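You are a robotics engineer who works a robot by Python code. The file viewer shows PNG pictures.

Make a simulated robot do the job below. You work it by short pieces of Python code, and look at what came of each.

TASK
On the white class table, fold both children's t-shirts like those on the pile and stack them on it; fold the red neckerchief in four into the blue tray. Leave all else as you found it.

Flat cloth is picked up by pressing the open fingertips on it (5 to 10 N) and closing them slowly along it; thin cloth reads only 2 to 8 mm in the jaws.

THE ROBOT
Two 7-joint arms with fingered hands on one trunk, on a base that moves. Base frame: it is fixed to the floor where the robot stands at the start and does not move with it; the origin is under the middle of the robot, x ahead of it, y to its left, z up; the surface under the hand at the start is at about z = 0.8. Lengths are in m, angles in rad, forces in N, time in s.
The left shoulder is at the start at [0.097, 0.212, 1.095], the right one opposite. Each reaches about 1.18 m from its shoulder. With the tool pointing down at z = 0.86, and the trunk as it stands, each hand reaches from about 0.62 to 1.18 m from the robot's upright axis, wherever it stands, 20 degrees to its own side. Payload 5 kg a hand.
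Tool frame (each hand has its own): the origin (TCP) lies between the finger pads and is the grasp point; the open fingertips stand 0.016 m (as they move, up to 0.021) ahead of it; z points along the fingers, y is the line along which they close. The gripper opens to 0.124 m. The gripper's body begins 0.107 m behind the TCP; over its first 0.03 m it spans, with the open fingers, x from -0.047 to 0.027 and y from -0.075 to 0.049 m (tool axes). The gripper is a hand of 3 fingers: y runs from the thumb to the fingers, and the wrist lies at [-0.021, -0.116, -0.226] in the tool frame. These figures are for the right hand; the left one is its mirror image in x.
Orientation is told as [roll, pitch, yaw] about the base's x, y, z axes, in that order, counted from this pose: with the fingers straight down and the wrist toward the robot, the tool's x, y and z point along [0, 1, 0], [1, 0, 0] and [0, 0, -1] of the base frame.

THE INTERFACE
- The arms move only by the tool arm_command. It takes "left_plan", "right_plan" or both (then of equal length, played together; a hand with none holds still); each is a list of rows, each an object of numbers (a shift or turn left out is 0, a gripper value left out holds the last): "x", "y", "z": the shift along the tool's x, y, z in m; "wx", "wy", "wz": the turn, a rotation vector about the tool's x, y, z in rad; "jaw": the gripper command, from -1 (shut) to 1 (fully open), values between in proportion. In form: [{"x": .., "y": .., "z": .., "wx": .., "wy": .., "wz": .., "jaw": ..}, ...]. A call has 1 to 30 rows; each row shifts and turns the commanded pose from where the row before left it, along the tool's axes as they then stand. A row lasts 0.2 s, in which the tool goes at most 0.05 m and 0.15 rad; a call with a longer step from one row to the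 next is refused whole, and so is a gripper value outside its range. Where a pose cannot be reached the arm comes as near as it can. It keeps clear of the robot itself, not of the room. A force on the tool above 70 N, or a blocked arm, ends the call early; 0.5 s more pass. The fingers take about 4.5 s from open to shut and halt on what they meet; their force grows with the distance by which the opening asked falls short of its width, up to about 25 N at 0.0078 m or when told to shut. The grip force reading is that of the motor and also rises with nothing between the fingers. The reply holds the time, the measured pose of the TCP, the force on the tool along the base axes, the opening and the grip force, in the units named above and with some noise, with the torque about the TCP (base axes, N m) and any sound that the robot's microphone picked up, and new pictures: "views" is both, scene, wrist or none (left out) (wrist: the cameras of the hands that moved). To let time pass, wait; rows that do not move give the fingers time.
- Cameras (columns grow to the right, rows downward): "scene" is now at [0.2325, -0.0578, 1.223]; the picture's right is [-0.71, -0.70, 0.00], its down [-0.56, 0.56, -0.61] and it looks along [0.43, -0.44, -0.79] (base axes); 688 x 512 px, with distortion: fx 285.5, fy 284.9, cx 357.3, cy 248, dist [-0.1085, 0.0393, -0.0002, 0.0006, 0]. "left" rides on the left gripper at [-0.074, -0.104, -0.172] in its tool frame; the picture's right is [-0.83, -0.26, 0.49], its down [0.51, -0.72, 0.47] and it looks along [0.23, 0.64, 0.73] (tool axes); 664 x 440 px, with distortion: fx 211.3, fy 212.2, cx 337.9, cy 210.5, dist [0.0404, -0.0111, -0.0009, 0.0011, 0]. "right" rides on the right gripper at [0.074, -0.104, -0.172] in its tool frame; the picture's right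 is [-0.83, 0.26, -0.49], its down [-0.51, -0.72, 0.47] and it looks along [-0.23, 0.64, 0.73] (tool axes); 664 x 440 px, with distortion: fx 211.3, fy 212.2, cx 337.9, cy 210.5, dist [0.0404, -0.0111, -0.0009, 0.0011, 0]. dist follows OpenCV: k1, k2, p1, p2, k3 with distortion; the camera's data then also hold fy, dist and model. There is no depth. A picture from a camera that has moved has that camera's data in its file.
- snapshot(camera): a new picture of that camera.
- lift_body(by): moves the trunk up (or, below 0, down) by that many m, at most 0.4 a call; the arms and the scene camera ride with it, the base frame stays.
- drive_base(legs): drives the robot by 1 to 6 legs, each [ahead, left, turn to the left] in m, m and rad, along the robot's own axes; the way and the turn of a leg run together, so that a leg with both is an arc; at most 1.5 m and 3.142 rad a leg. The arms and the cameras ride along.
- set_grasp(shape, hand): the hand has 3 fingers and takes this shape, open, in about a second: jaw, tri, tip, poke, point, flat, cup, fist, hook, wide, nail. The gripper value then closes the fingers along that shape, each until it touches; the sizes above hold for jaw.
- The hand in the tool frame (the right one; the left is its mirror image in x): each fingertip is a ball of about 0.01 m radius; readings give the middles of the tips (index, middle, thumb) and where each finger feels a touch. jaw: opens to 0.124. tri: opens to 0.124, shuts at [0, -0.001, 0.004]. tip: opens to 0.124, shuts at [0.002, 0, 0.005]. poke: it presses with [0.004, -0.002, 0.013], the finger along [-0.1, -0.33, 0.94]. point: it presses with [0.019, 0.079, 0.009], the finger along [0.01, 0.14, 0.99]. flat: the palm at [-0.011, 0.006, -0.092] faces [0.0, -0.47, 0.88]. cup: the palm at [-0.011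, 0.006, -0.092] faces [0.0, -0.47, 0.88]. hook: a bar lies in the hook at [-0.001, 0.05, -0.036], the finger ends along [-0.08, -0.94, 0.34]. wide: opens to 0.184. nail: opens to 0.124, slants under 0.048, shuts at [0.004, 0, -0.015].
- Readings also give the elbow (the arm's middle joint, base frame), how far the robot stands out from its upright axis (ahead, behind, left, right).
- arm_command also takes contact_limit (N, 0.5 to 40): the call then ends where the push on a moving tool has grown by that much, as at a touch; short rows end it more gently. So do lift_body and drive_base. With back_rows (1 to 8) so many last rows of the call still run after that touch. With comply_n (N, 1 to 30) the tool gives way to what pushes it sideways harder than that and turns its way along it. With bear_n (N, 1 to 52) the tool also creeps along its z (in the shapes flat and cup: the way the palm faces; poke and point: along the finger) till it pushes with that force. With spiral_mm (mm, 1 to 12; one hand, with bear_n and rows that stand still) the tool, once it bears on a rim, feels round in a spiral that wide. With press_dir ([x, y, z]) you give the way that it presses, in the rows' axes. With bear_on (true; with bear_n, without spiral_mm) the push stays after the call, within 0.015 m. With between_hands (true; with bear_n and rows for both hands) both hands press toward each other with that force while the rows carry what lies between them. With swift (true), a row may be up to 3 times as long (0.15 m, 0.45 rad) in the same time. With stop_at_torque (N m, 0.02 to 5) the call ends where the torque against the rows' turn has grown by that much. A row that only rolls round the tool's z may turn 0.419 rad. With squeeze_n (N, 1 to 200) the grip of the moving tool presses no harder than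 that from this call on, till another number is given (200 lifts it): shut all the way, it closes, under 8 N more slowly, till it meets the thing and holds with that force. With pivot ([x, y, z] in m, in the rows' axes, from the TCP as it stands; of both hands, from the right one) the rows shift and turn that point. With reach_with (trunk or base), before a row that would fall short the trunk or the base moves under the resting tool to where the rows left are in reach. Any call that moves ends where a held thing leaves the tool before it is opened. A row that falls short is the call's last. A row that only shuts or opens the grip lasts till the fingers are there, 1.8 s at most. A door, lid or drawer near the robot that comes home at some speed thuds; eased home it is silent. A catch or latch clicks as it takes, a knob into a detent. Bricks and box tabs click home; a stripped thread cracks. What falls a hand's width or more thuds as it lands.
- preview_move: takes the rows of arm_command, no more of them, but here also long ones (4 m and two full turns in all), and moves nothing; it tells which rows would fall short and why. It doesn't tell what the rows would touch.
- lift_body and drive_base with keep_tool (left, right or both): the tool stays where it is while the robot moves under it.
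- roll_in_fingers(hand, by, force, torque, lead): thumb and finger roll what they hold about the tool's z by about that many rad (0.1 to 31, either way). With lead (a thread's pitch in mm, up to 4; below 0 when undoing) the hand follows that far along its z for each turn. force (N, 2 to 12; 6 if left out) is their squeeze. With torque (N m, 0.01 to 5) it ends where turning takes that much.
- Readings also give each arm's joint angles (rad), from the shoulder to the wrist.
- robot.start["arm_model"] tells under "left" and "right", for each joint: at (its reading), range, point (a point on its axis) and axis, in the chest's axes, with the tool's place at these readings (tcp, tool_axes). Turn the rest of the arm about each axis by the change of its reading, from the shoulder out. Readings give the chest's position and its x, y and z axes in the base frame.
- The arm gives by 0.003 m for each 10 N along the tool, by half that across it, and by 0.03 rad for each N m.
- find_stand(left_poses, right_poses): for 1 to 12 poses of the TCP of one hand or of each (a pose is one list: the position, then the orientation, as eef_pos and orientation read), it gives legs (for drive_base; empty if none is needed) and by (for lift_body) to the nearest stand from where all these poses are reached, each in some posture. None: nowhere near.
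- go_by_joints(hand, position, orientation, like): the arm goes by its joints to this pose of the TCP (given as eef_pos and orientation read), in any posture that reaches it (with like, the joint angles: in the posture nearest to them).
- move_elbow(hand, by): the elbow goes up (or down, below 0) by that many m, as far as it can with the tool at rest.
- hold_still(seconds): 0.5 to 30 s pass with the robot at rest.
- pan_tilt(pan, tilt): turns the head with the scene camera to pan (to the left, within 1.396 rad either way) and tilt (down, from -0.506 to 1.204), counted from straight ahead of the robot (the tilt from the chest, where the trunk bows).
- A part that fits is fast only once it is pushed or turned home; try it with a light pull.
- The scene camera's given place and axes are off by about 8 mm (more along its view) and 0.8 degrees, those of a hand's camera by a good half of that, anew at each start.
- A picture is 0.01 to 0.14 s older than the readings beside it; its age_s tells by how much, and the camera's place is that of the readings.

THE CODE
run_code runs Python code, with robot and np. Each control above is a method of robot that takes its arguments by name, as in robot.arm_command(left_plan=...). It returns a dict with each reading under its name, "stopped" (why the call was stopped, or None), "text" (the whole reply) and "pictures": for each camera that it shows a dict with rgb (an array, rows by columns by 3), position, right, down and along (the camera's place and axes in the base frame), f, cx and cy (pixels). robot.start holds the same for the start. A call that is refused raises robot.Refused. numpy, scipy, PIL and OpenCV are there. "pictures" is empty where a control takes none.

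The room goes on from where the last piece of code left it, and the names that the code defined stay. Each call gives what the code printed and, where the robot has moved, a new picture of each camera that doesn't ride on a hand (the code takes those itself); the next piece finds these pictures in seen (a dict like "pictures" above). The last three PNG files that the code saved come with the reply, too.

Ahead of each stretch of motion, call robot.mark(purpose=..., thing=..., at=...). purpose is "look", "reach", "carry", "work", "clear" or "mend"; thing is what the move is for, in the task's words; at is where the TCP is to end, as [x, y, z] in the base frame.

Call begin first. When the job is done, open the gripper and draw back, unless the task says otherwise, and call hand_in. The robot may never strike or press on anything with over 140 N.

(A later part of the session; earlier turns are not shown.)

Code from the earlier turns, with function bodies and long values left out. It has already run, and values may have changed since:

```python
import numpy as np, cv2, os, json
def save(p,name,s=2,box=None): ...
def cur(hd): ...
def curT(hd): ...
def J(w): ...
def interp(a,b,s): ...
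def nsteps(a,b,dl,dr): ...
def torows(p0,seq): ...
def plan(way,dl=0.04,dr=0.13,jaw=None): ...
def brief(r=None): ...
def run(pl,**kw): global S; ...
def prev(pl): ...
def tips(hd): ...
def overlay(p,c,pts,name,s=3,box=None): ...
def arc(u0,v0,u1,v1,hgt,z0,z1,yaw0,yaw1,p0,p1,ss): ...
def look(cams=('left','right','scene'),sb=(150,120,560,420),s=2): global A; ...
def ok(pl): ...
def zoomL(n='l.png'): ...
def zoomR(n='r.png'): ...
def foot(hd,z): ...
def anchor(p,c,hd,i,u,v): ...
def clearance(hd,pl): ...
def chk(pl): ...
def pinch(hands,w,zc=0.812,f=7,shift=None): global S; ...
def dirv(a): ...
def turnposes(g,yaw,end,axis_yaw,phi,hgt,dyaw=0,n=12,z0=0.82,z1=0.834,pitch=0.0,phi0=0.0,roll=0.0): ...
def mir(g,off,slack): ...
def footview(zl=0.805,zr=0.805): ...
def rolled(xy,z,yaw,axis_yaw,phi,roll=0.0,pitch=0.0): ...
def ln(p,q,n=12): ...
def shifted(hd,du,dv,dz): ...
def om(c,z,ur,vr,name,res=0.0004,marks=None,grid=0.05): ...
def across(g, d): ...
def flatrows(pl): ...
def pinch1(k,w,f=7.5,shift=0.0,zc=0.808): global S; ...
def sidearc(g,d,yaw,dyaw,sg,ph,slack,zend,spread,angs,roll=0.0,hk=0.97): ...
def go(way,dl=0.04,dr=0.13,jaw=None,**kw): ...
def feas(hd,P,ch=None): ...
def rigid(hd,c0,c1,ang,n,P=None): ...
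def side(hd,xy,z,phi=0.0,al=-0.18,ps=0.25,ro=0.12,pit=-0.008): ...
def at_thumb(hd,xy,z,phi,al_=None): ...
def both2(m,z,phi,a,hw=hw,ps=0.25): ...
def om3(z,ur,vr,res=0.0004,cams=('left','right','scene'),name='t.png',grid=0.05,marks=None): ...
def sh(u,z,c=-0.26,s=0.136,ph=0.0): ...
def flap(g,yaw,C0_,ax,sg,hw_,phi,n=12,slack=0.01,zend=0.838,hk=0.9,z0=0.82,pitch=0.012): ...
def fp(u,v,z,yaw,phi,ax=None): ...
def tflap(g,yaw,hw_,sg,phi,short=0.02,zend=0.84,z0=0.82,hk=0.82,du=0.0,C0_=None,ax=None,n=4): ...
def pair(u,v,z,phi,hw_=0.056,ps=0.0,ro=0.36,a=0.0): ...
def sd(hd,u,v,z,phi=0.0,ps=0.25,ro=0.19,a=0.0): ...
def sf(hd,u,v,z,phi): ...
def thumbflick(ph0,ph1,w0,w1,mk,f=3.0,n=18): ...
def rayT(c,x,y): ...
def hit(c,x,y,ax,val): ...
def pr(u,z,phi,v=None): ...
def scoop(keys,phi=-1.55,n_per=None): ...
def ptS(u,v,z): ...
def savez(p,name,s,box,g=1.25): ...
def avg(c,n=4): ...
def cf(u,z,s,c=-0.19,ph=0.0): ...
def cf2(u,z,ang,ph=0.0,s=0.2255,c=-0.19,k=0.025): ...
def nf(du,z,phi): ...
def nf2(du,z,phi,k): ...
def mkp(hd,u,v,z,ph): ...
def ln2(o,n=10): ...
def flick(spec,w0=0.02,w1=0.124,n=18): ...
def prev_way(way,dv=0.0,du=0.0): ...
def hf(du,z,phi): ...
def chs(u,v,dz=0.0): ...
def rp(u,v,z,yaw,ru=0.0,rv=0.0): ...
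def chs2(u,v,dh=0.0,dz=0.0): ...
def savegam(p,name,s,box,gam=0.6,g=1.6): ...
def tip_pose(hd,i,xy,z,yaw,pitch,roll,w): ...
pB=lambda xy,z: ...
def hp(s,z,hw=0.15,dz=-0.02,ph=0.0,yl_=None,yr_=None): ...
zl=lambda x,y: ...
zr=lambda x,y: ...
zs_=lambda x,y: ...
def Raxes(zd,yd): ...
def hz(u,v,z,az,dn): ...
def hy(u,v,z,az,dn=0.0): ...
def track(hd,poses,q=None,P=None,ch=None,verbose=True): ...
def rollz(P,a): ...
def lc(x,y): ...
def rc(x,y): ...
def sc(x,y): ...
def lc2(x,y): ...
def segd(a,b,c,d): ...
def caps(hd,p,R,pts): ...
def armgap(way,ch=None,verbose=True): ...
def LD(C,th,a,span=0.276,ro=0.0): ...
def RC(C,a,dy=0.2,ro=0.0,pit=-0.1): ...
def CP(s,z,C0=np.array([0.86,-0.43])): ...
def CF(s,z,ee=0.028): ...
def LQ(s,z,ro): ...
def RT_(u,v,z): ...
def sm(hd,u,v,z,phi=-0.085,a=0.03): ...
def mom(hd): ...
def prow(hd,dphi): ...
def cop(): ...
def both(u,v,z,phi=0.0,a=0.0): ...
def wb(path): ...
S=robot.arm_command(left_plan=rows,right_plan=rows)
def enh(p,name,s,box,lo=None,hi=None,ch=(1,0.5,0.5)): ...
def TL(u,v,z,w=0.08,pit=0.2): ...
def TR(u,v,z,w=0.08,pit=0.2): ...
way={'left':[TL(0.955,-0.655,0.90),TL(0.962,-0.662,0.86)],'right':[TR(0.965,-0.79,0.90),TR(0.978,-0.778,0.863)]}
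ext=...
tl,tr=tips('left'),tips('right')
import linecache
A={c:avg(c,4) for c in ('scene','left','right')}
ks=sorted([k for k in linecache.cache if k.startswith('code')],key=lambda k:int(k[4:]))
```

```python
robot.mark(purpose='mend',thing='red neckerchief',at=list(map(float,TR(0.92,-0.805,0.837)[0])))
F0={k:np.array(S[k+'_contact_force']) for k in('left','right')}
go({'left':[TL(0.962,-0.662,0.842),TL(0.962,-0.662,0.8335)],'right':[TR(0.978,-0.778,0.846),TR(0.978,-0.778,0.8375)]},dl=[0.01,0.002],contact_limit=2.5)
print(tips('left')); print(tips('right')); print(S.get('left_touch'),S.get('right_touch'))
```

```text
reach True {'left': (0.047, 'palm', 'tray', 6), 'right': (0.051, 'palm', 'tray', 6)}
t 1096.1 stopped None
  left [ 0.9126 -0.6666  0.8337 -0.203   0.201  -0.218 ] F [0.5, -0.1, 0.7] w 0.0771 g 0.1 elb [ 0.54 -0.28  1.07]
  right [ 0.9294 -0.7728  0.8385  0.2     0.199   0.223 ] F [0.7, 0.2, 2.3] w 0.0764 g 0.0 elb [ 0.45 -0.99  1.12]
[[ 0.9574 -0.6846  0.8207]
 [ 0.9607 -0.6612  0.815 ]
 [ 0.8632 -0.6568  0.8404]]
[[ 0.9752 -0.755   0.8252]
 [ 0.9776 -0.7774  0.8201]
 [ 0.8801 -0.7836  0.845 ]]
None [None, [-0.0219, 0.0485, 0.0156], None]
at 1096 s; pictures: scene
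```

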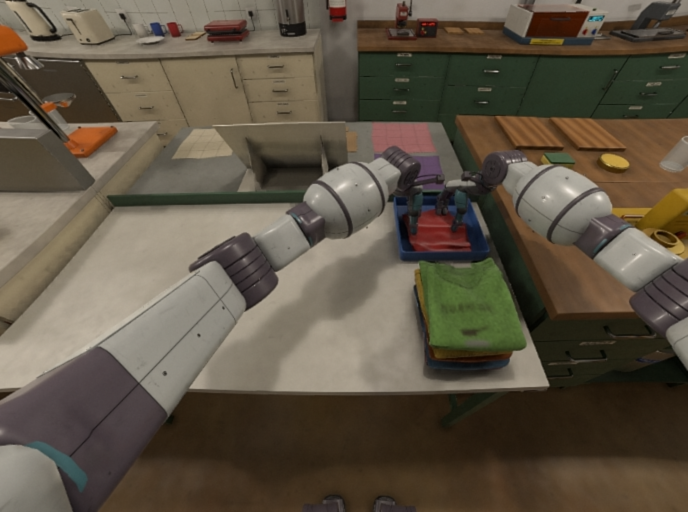

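```python
PD=[0,float(np.sin(0.2)),float(np.cos(0.2))]
pl=plan({'left':[shifted('left',-0.013,-0.003,0)],'right':[shifted('right',-0.03,-0.014,0)]},dl=0.005)
for k in pl: pl[k]=[{}]*3+pl[k]
run(pl,bear_n=3.5,press_dir=PD,bear_on=True) if False else run(pl,bear_n=3.5,press_dir=PD)
print(tips('left')); print(tips('right')); print(S.get('left_touch'),S.get('right_touch'))
A={c:avg(c,6) for c in ('scene','left','right')}
om3(0.811,(0.76,1.06),(-0.88,-0.59),0.0005,cams=('scene','left','right'))
savegam(A['left'],'l.png',4,(264,110,664,440),0.75,1.6); savegam(A['right'],'r.png',4,(0,110,400,440),0.75,1.9)
```

```text
t 1098.6 stopped None
  left [ 0.8992 -0.6695  0.8335 -0.202   0.197  -0.217 ] F [1.4, -0.5, 2.8] w 0.079 g 0.1 elb [ 0.54 -0.27  1.06]
  right [ 0.899  -0.7862  0.8381  0.202   0.194   0.223 ] F [2.1, 0.7, 4.0] w 0.0779 g 0.1 elb [ 0.43 -1.02  1.11]
[[ 0.9441 -0.6875  0.8207]
 [ 0.9482 -0.6649  0.8153]
 [ 0.8497 -0.6598  0.84  ]]
[[ 0.9448 -0.7684  0.825 ]
 [ 0.9474 -0.7908  0.8199]
 [ 0.8492 -0.7965  0.8455]]
None [None, [-0.0209, 0.0481, 0.0159], None]
at 1099 s; pictures: scene, t.png, l.png, r.png
```

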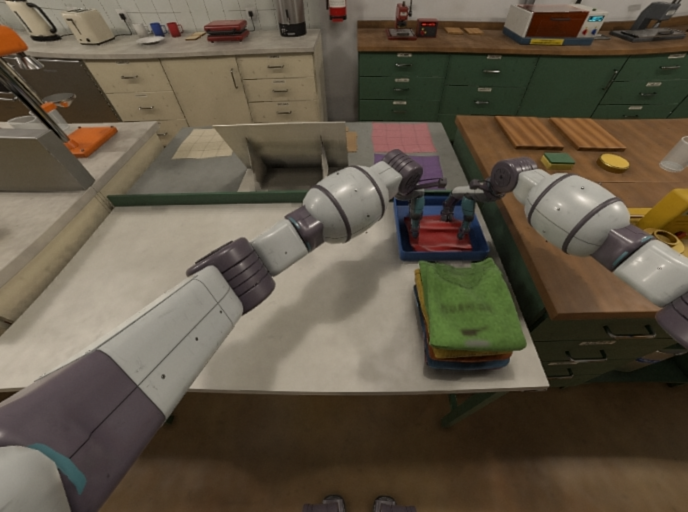

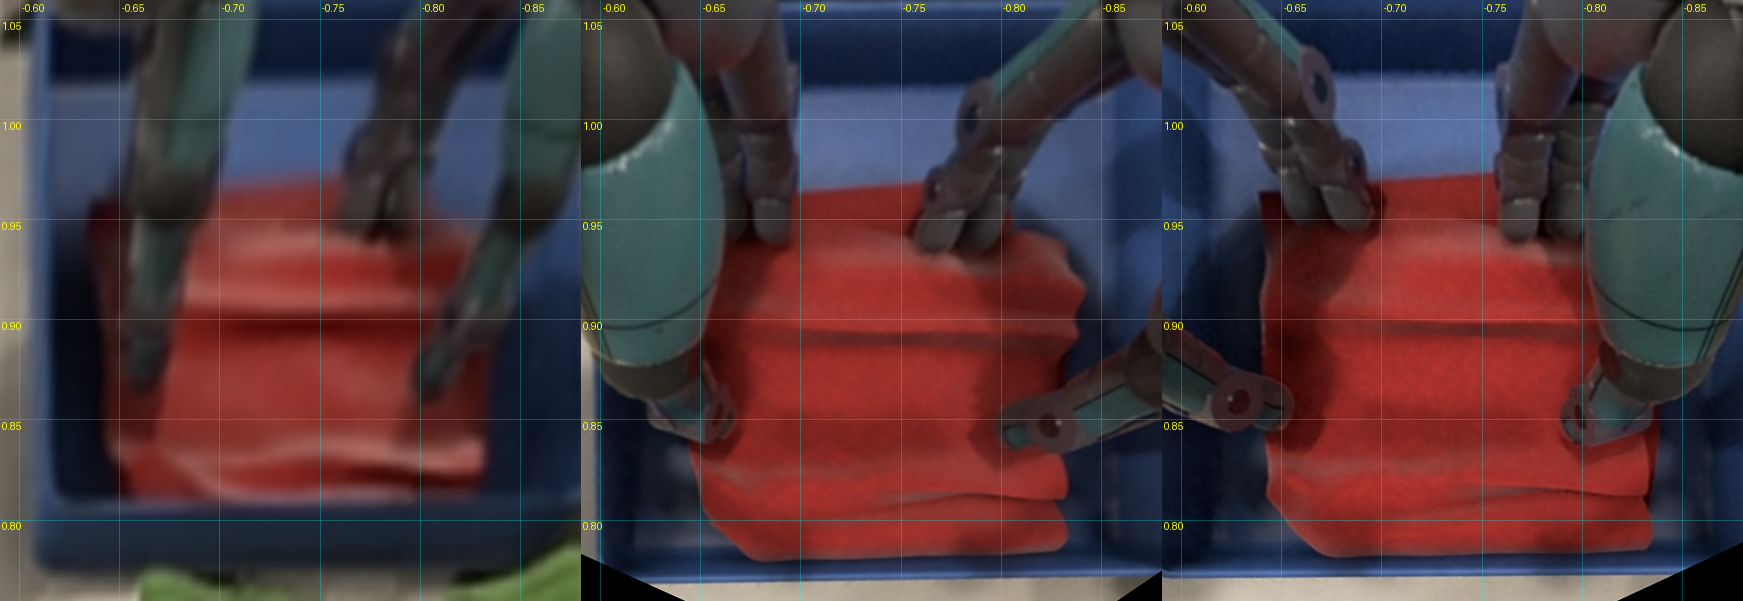

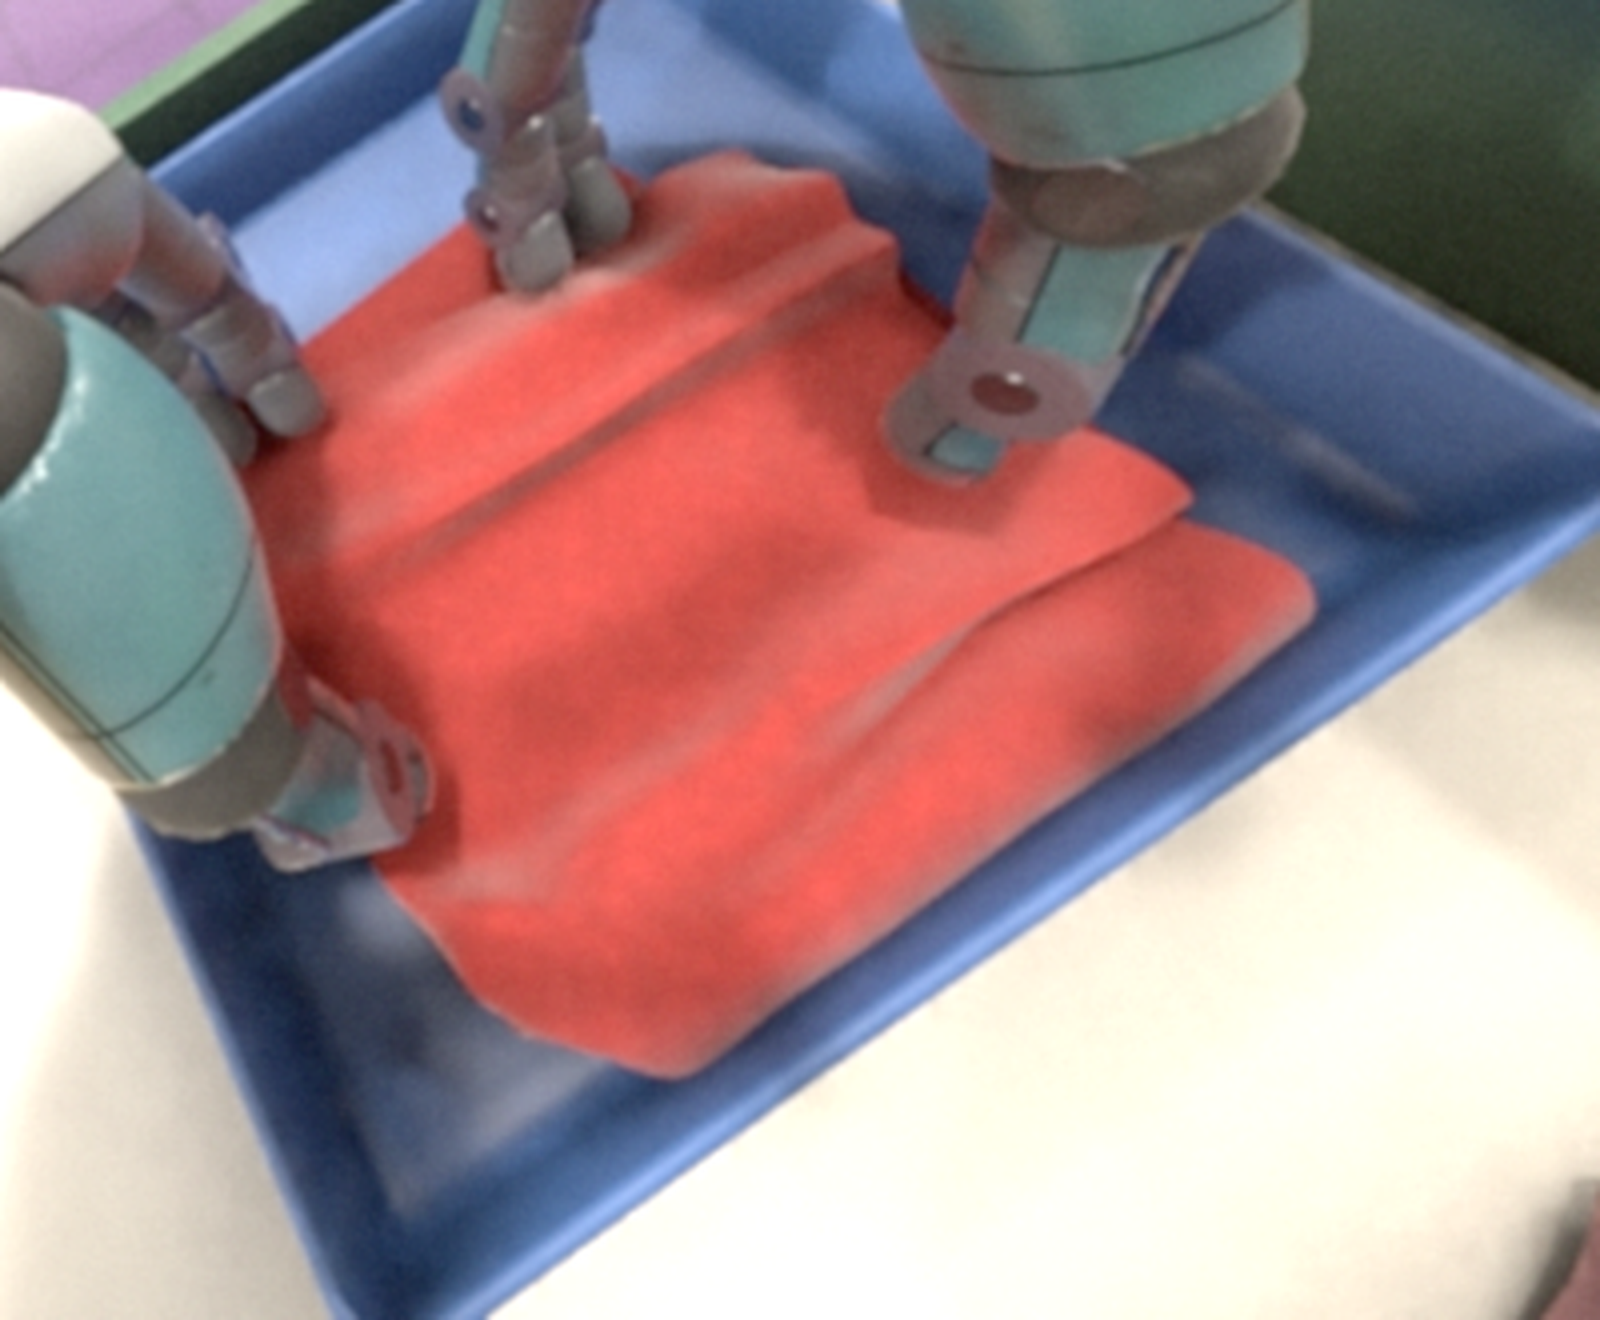

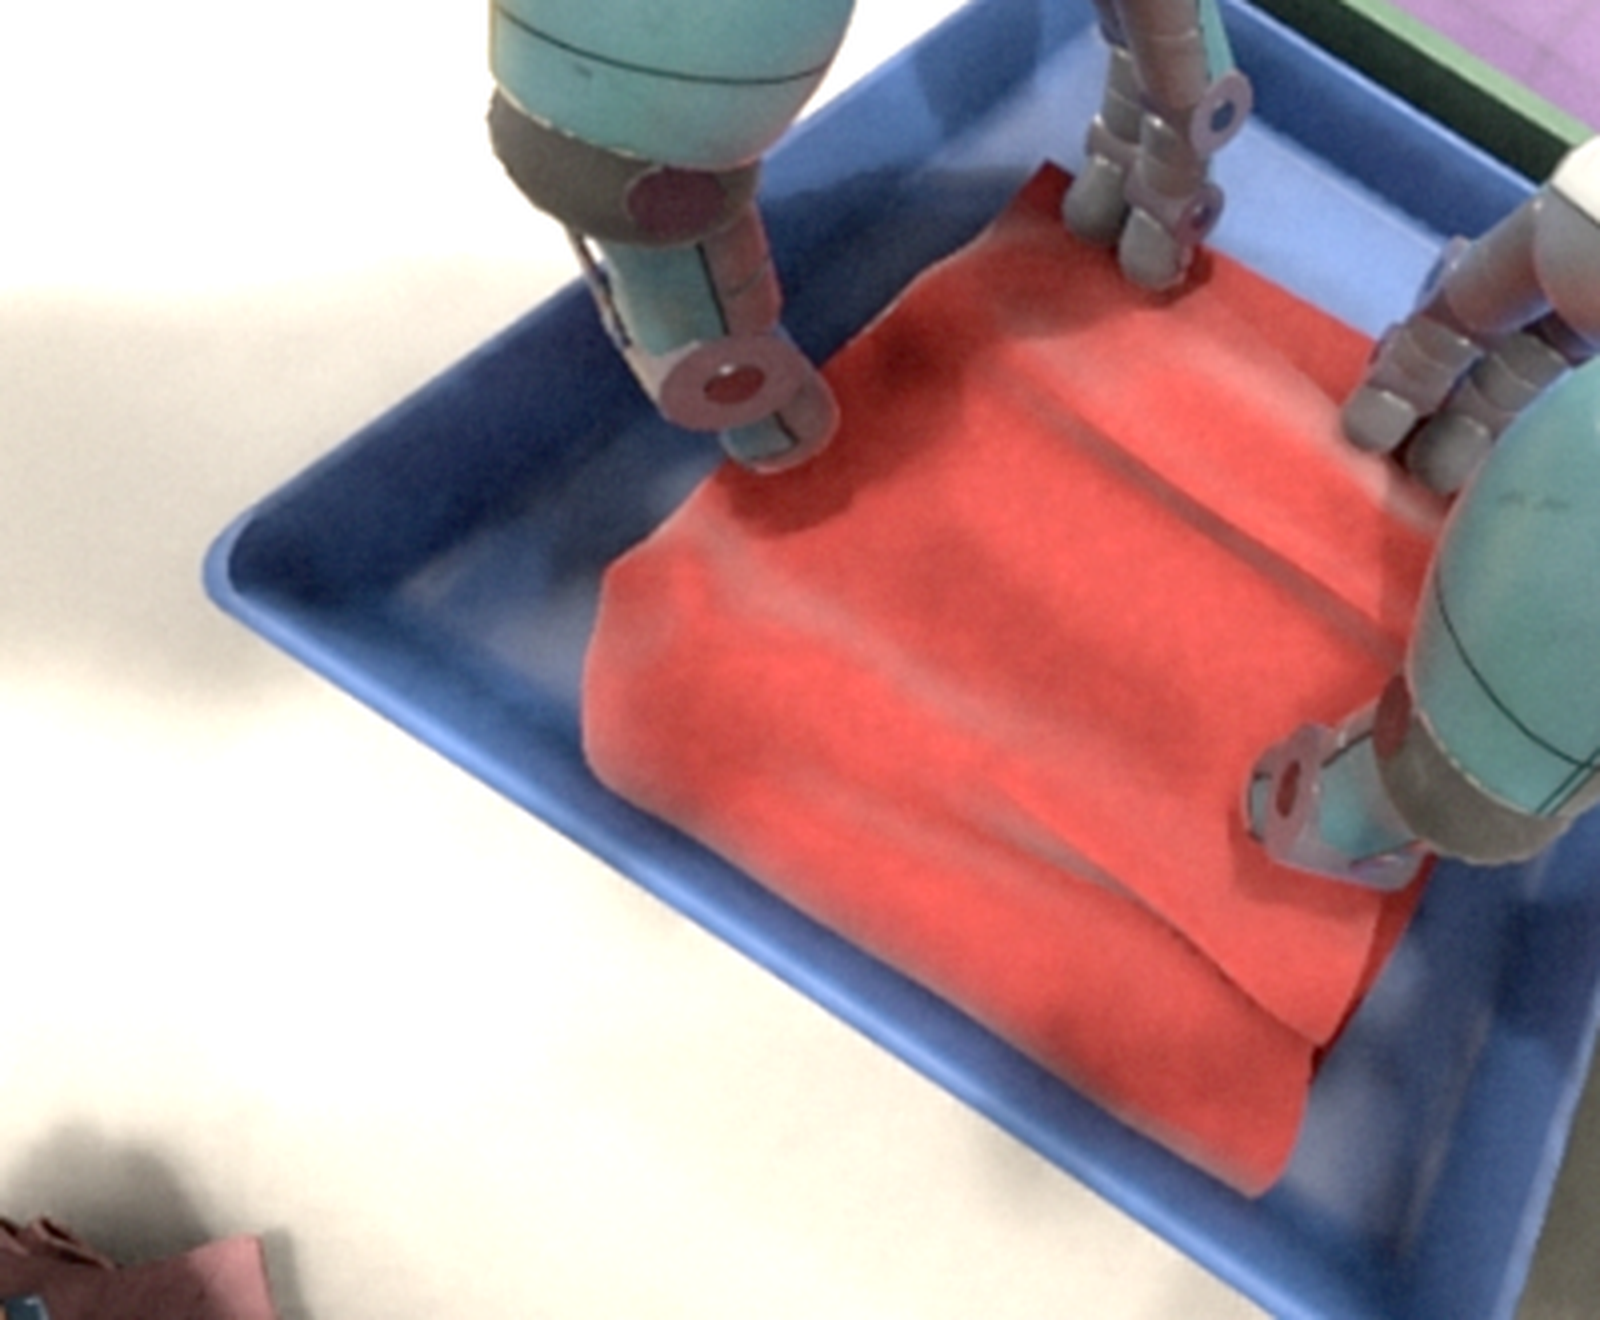

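```python
A={c:avg(c,20) for c in ('scene','left','right')}
enh(A['left'],'l.png',12,(410,130,530,220))
enh(A['right'],'r.png',12,(170,135,300,235))
savegam(A['scene'],'a.png',16,(395,195,490,265),0.8,1.6)
```

```text
at 1099 s; pictures: l.png, r.png, a.png
```

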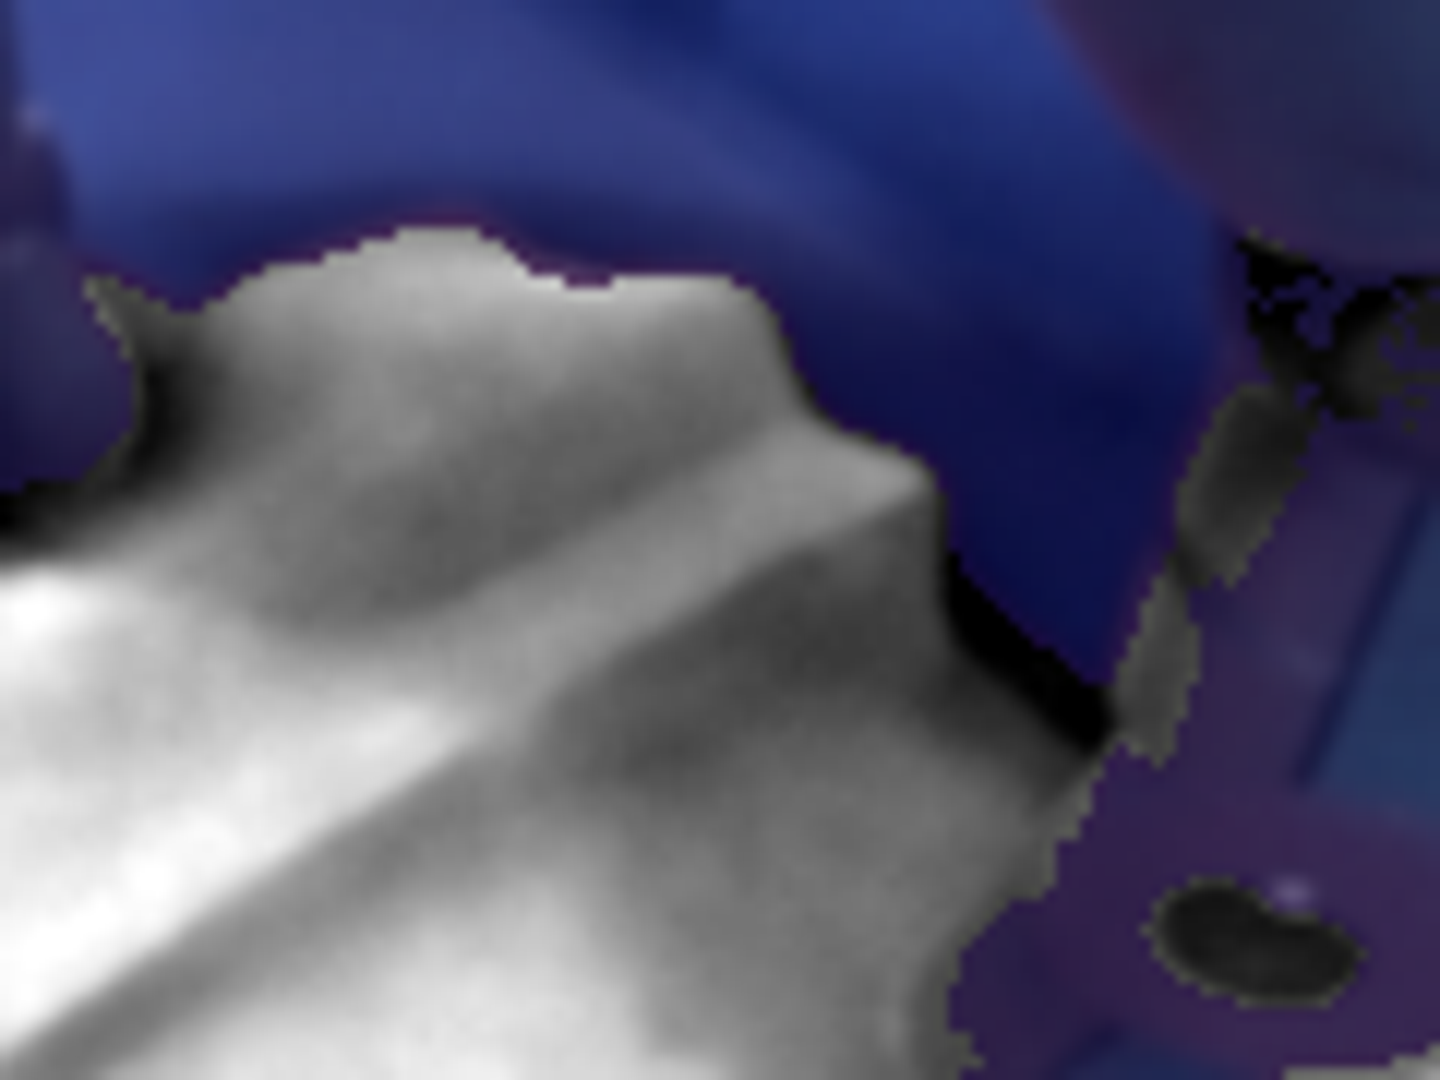

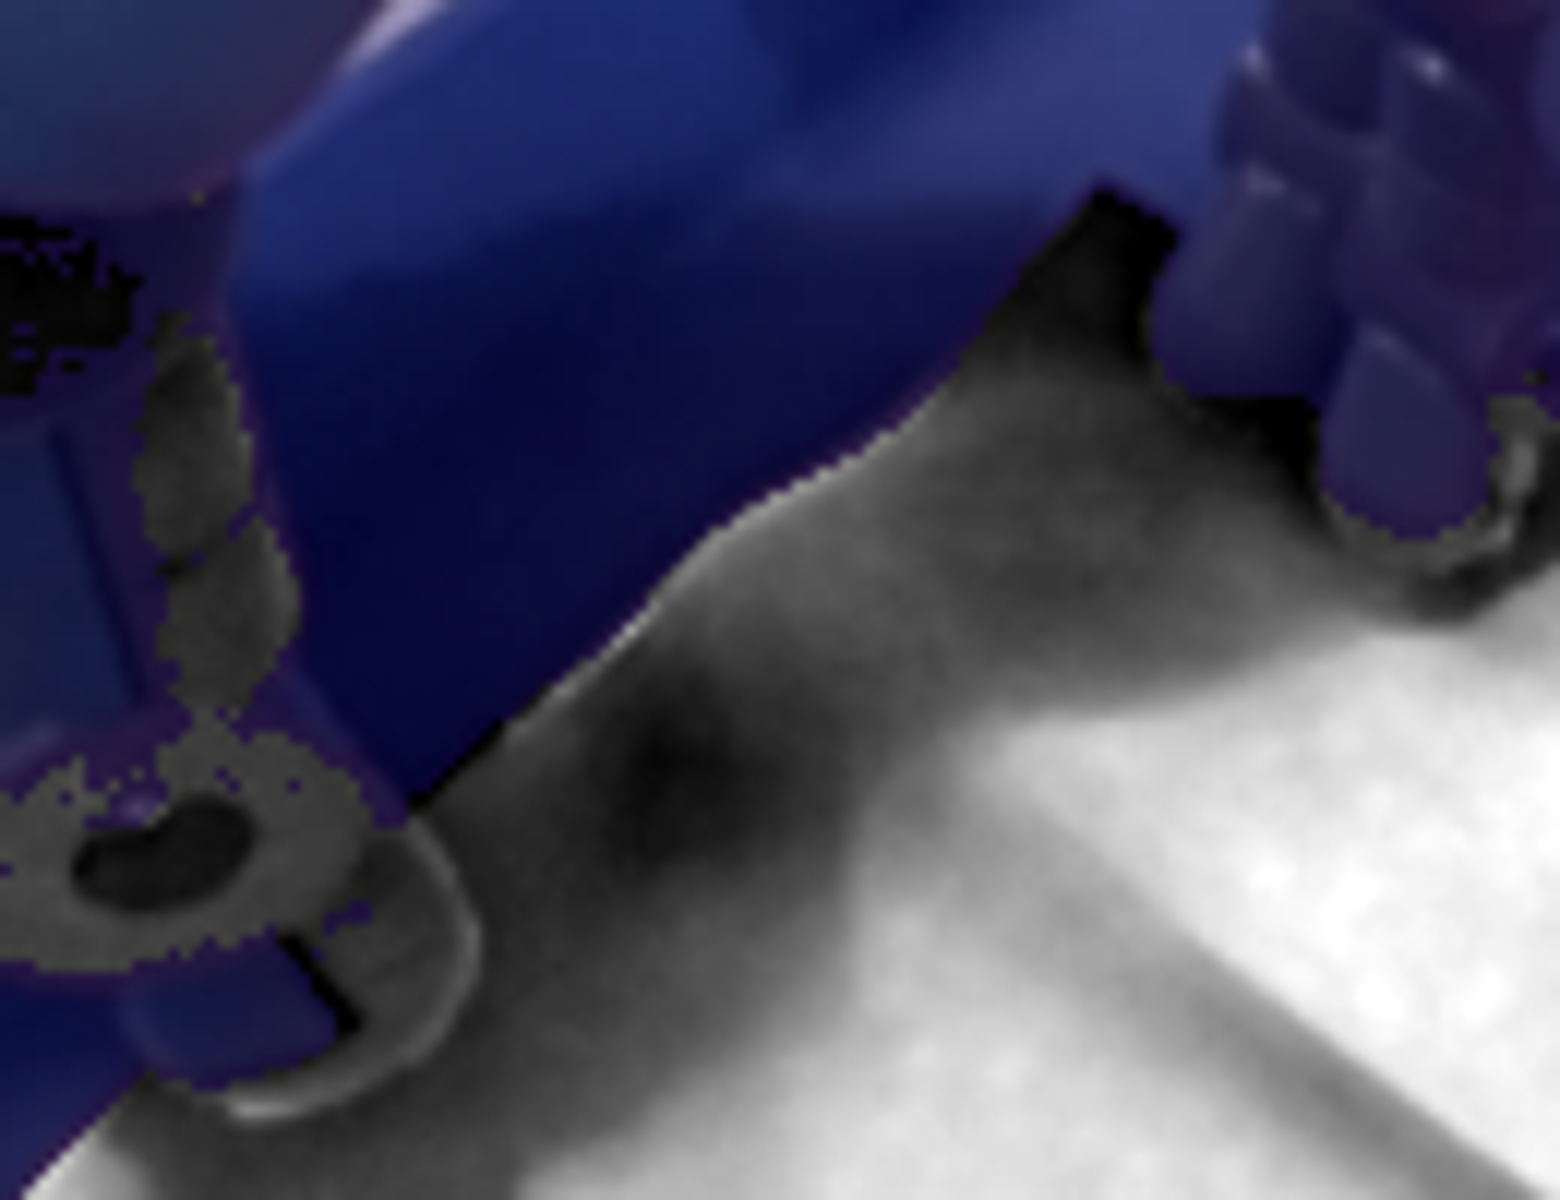

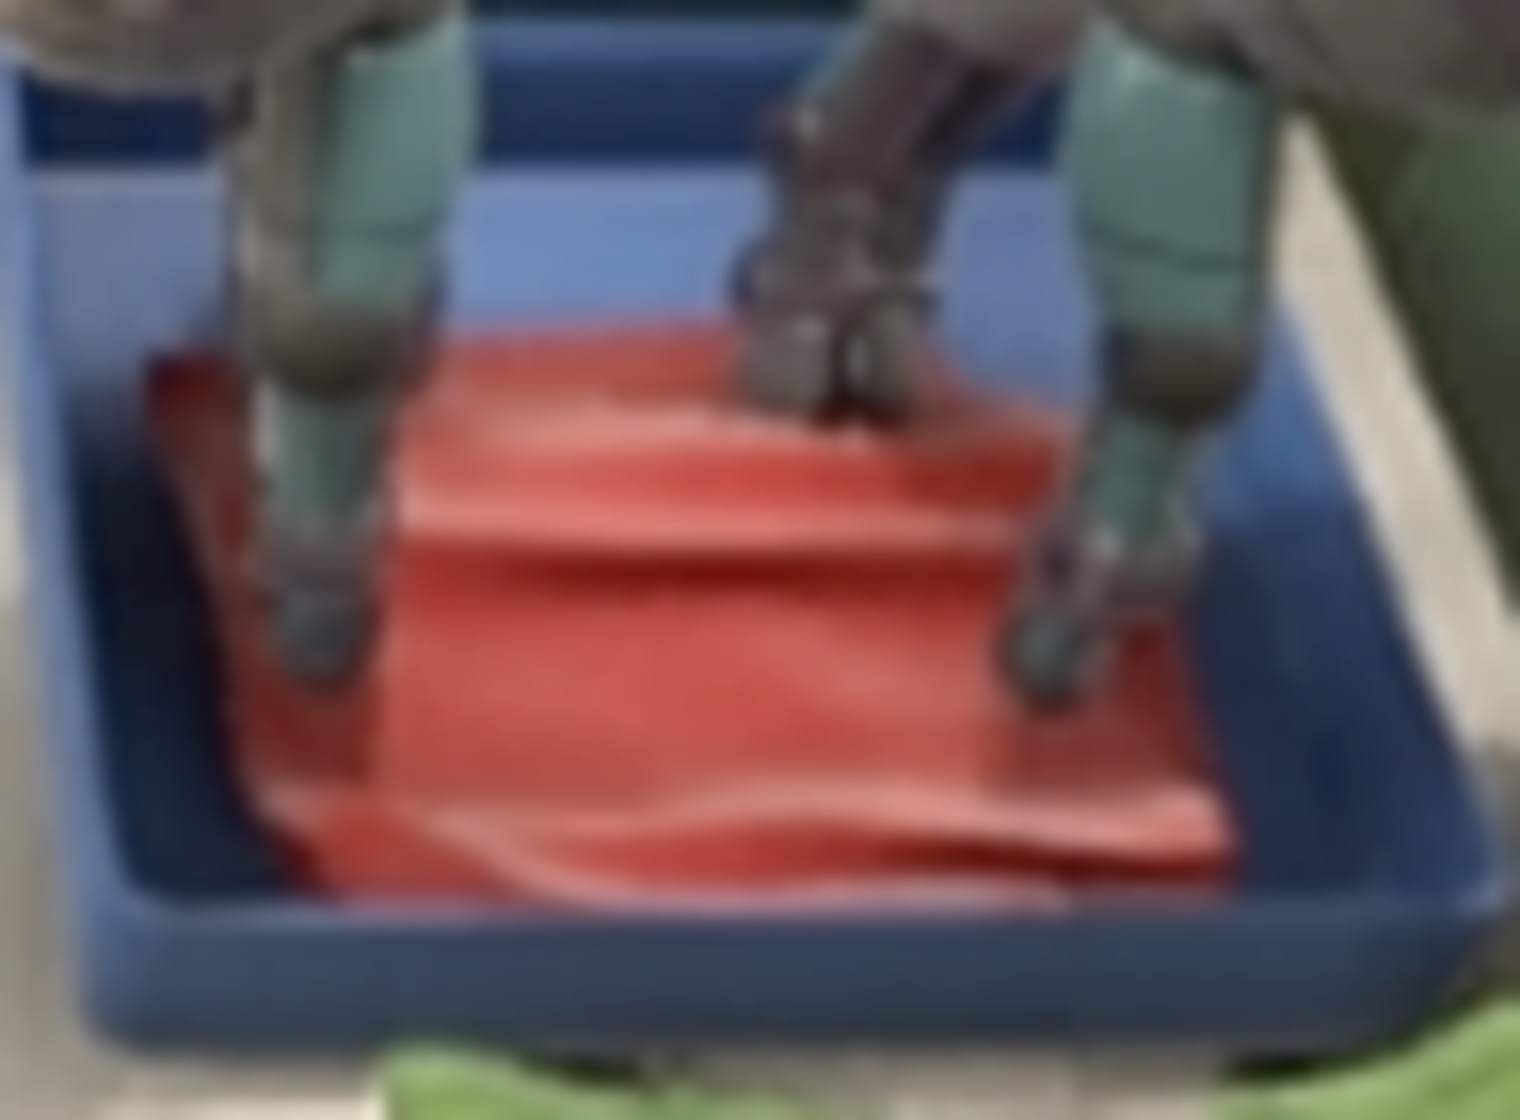

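```python
pl=plan({'left':[shifted('left',-0.012,-0.002,0)],'right':[shifted('right',-0.024,-0.011,0)]},dl=0.004)
for k in pl: pl[k]=[{}]*1+pl[k]
run(pl,bear_n=3.0,press_dir=PD)
print(tips('left')); print(tips('right')); print(S.get('left_touch'),S.get('right_touch'))
A={c:avg(c,10) for c in ('scene','left','right')}
om3(0.811,(0.76,1.06),(-0.88,-0.59),0.0005,cams=('scene','left','right'))
savegam(A['left'],'l.png',4,(264,110,664,440),0.75,1.6); savegam(A['right'],'r.png',4,(0,110,400,440),0.75,1.9)
```

```text
t 1100.6 stopped None
  left [ 0.8871 -0.6707  0.8337 -0.202   0.199  -0.217 ] F [1.0, -0.9, 1.8] w 0.079 g 0.1 elb [ 0.53 -0.26  1.06]
  right [ 0.8753 -0.7975  0.8383  0.202   0.195   0.223 ] F [2.2, 0.6, 3.8] w 0.0783 g 0.0 elb [ 0.41 -1.04  1.12]
[[ 0.932  -0.6887  0.8208]
 [ 0.936  -0.666   0.8154]
 [ 0.8376 -0.6609  0.8403]]
[[ 0.9212 -0.7796  0.8252]
 [ 0.925  -0.8011  0.8204]
 [ 0.8256 -0.8078  0.8458]]
None [None, [-0.021, 0.0483, 0.0159], None]
at 1101 s; pictures: scene, t.png, l.png, r.png
```

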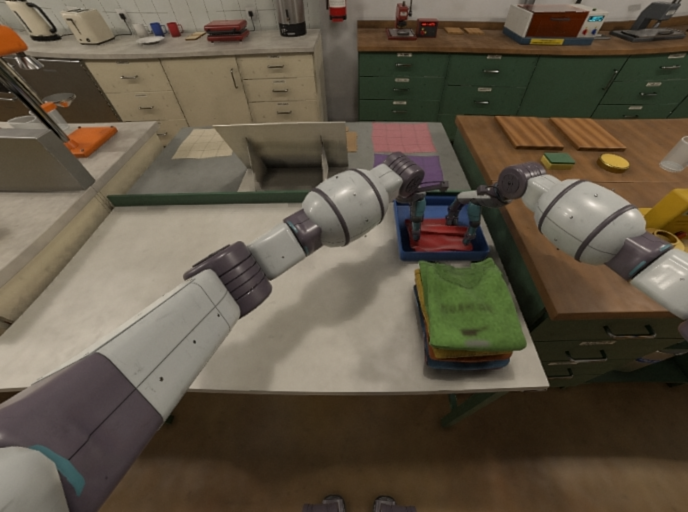

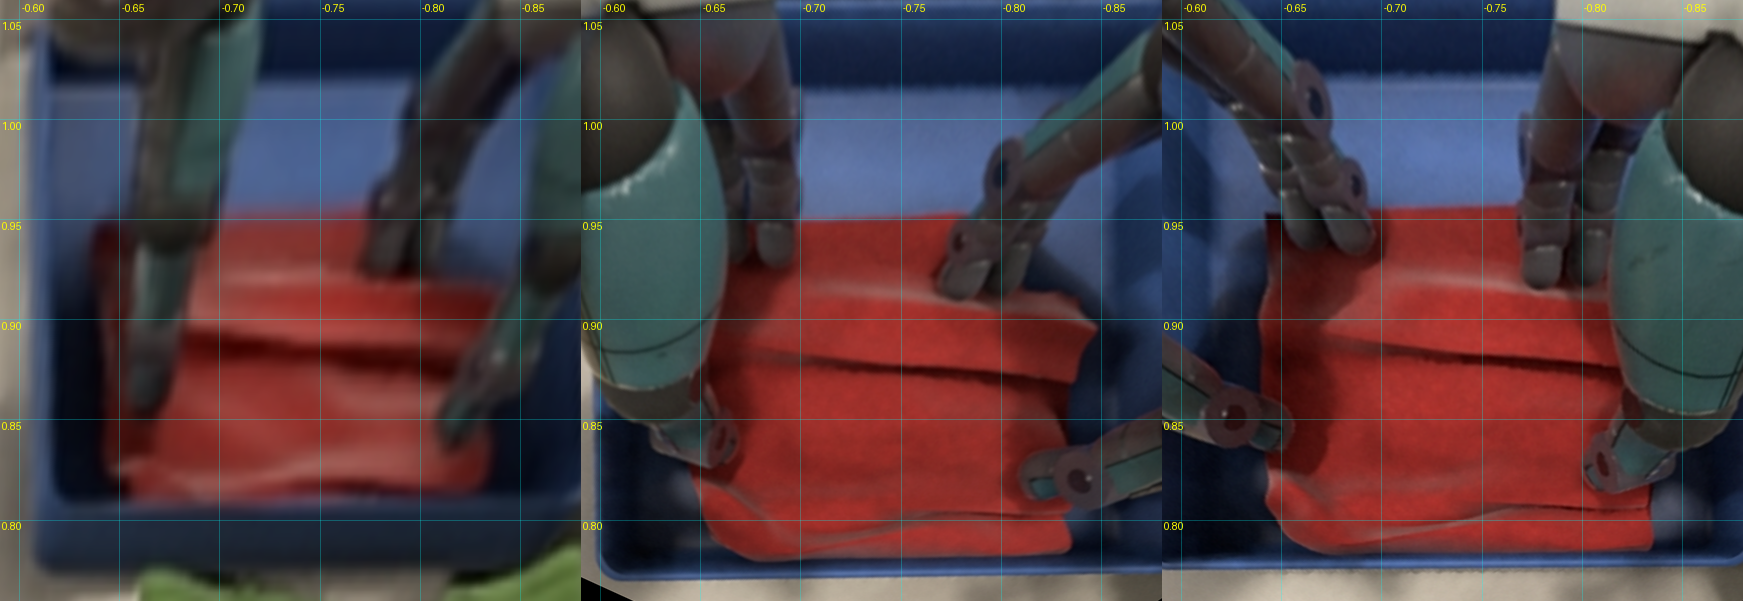

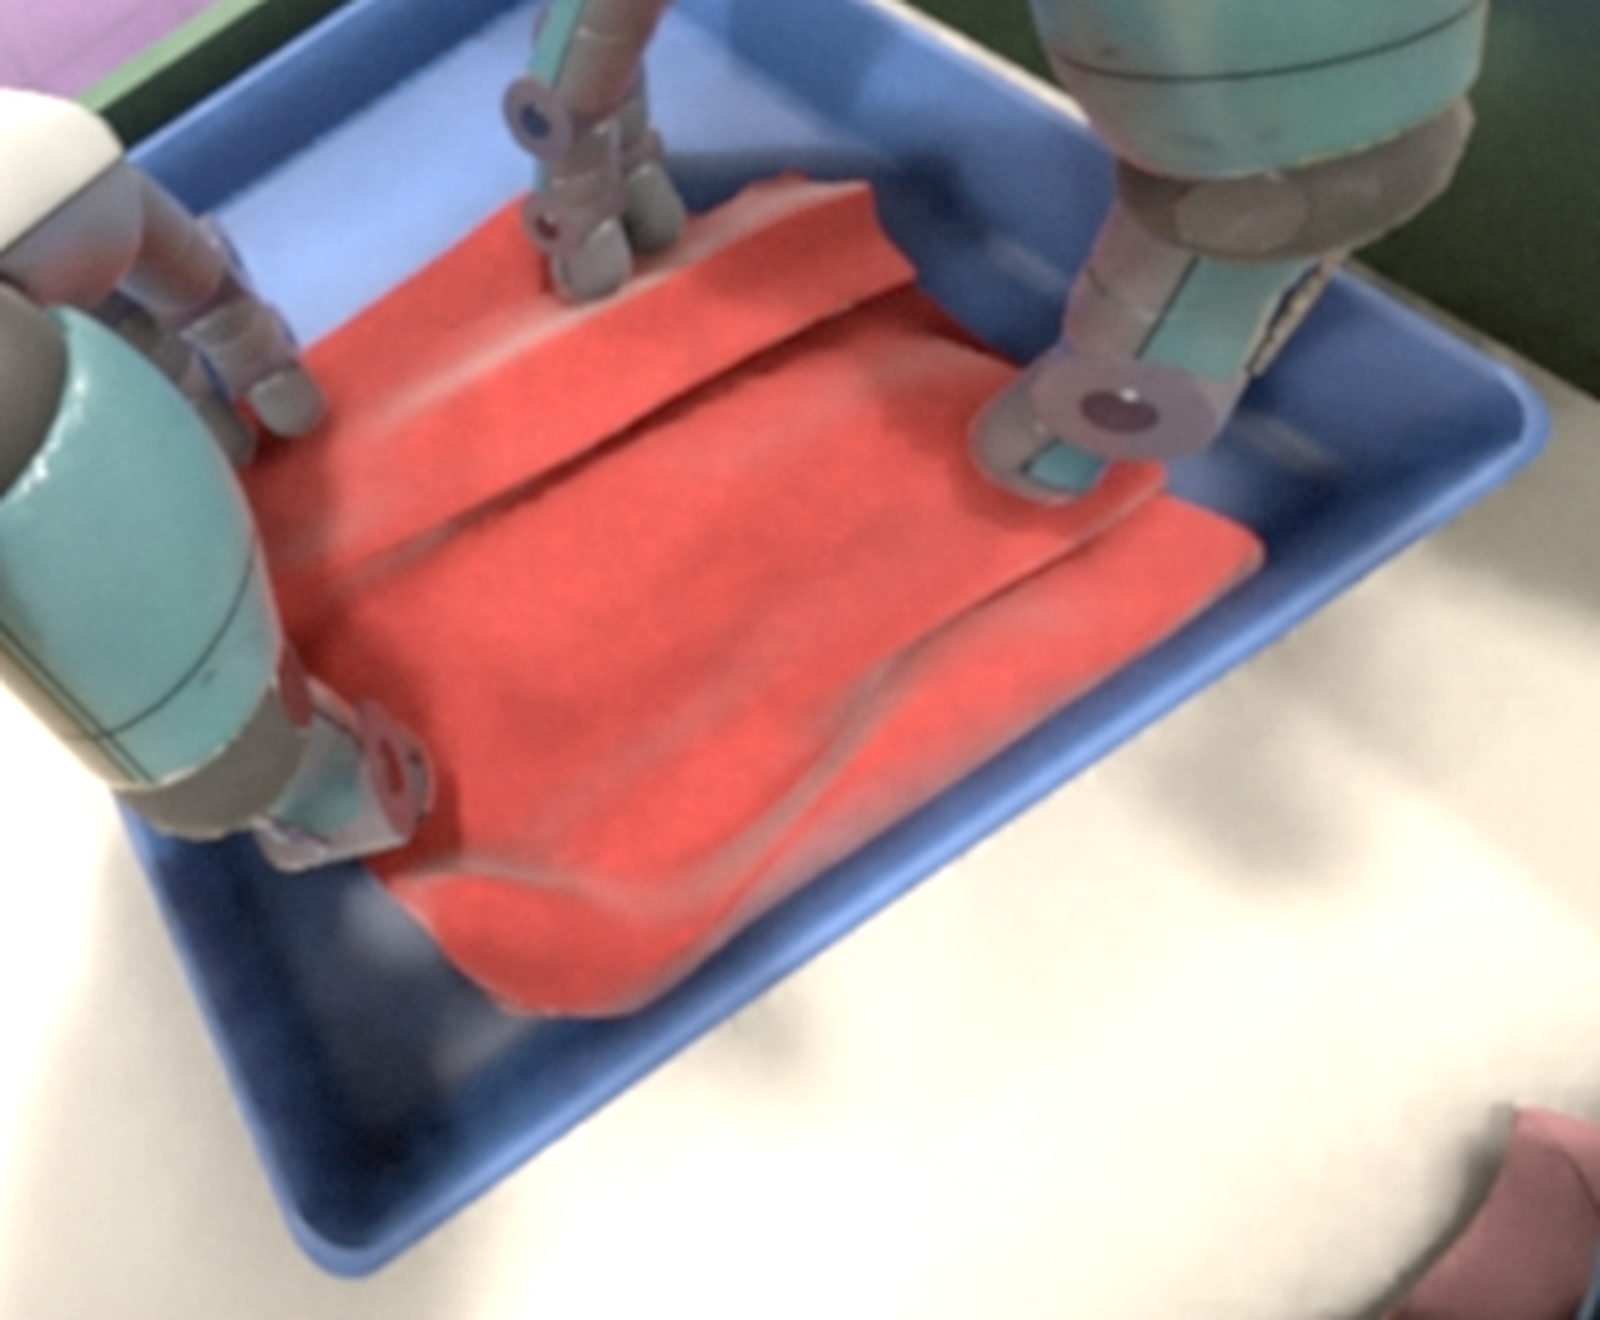

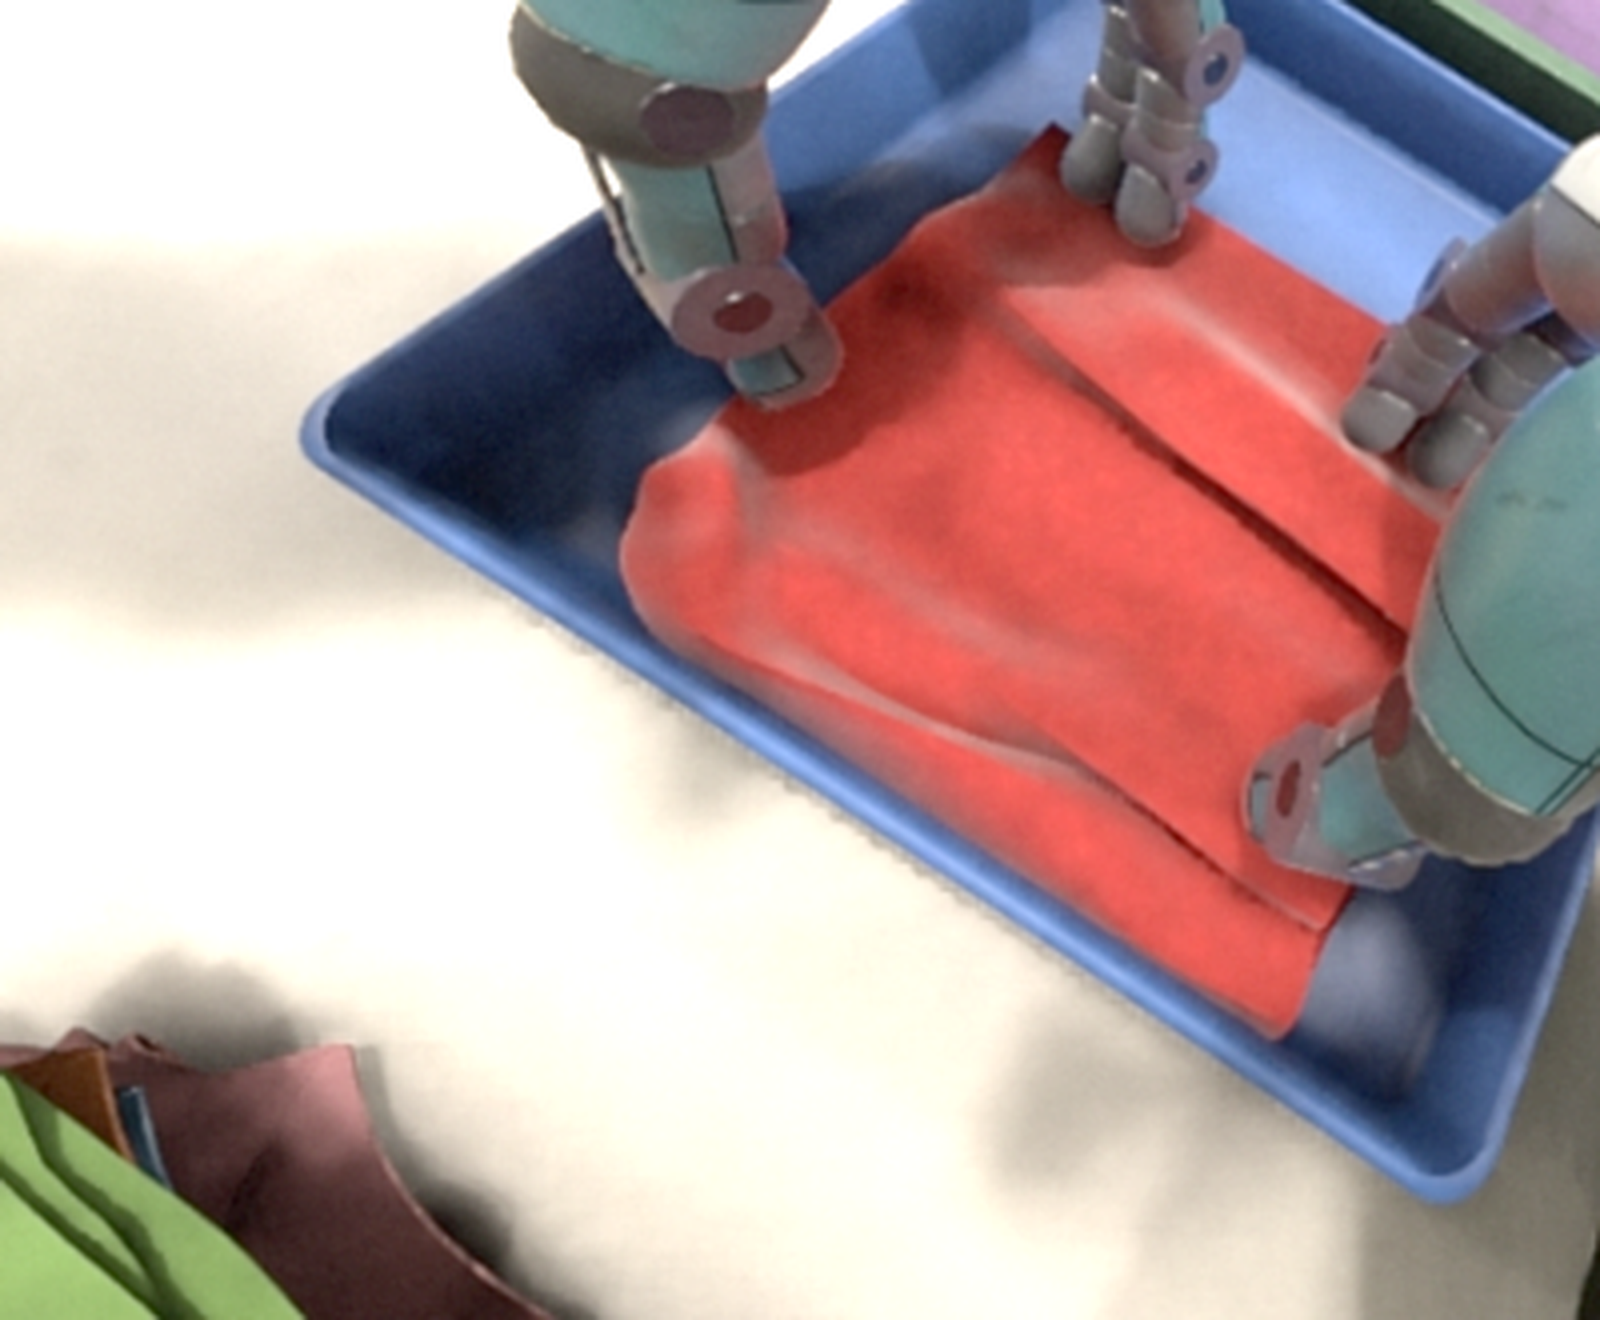

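```python
A0=A
pl=plan({'left':[shifted('left',0.013,0,0)],'right':[shifted('right',0.013,0,0)]},dl=0.004)
for k in pl: pl[k]=[{}]*2+pl[k]
run(pl,bear_n=4.5,press_dir=PD)
print(tips('left')); print(tips('right')); print(S.get('left_touch'),S.get('right_touch'))
A={c:avg(c,10) for c in ('scene','left','right')}
om3(0.811,(0.76,1.06),(-0.88,-0.59),0.0005,cams=('scene','left','right'))
savegam(A['left'],'l.png',4,(264,110,664,440),0.75,1.6); savegam(A['right'],'r.png',4,(0,110,400,440),0.75,1.9)
```

```text
t 1102.3 stopped None
  left [ 0.8994 -0.6722  0.8325 -0.202   0.197  -0.217 ] F [-0.4, 0.3, 4.4] w 0.0783 g 0.1 elb [ 0.54 -0.27  1.06]
  right [ 0.8873 -0.7972  0.838   0.202   0.195   0.222 ] F [-0.3, 0.6, 5.3] w 0.0768 g 0.0 elb [ 0.42 -1.03  1.11]
[[ 0.9443 -0.6902  0.8197]
 [ 0.948  -0.6681  0.8145]
 [ 0.85   -0.6624  0.839 ]]
[[ 0.9332 -0.7794  0.8249]
 [ 0.9334 -0.8025  0.8212]
 [ 0.8376 -0.8076  0.8455]]
None [None, [-0.022, 0.0457, 0.0161], None]
at 1102 s; pictures: scene, t.png, l.png, r.png
```

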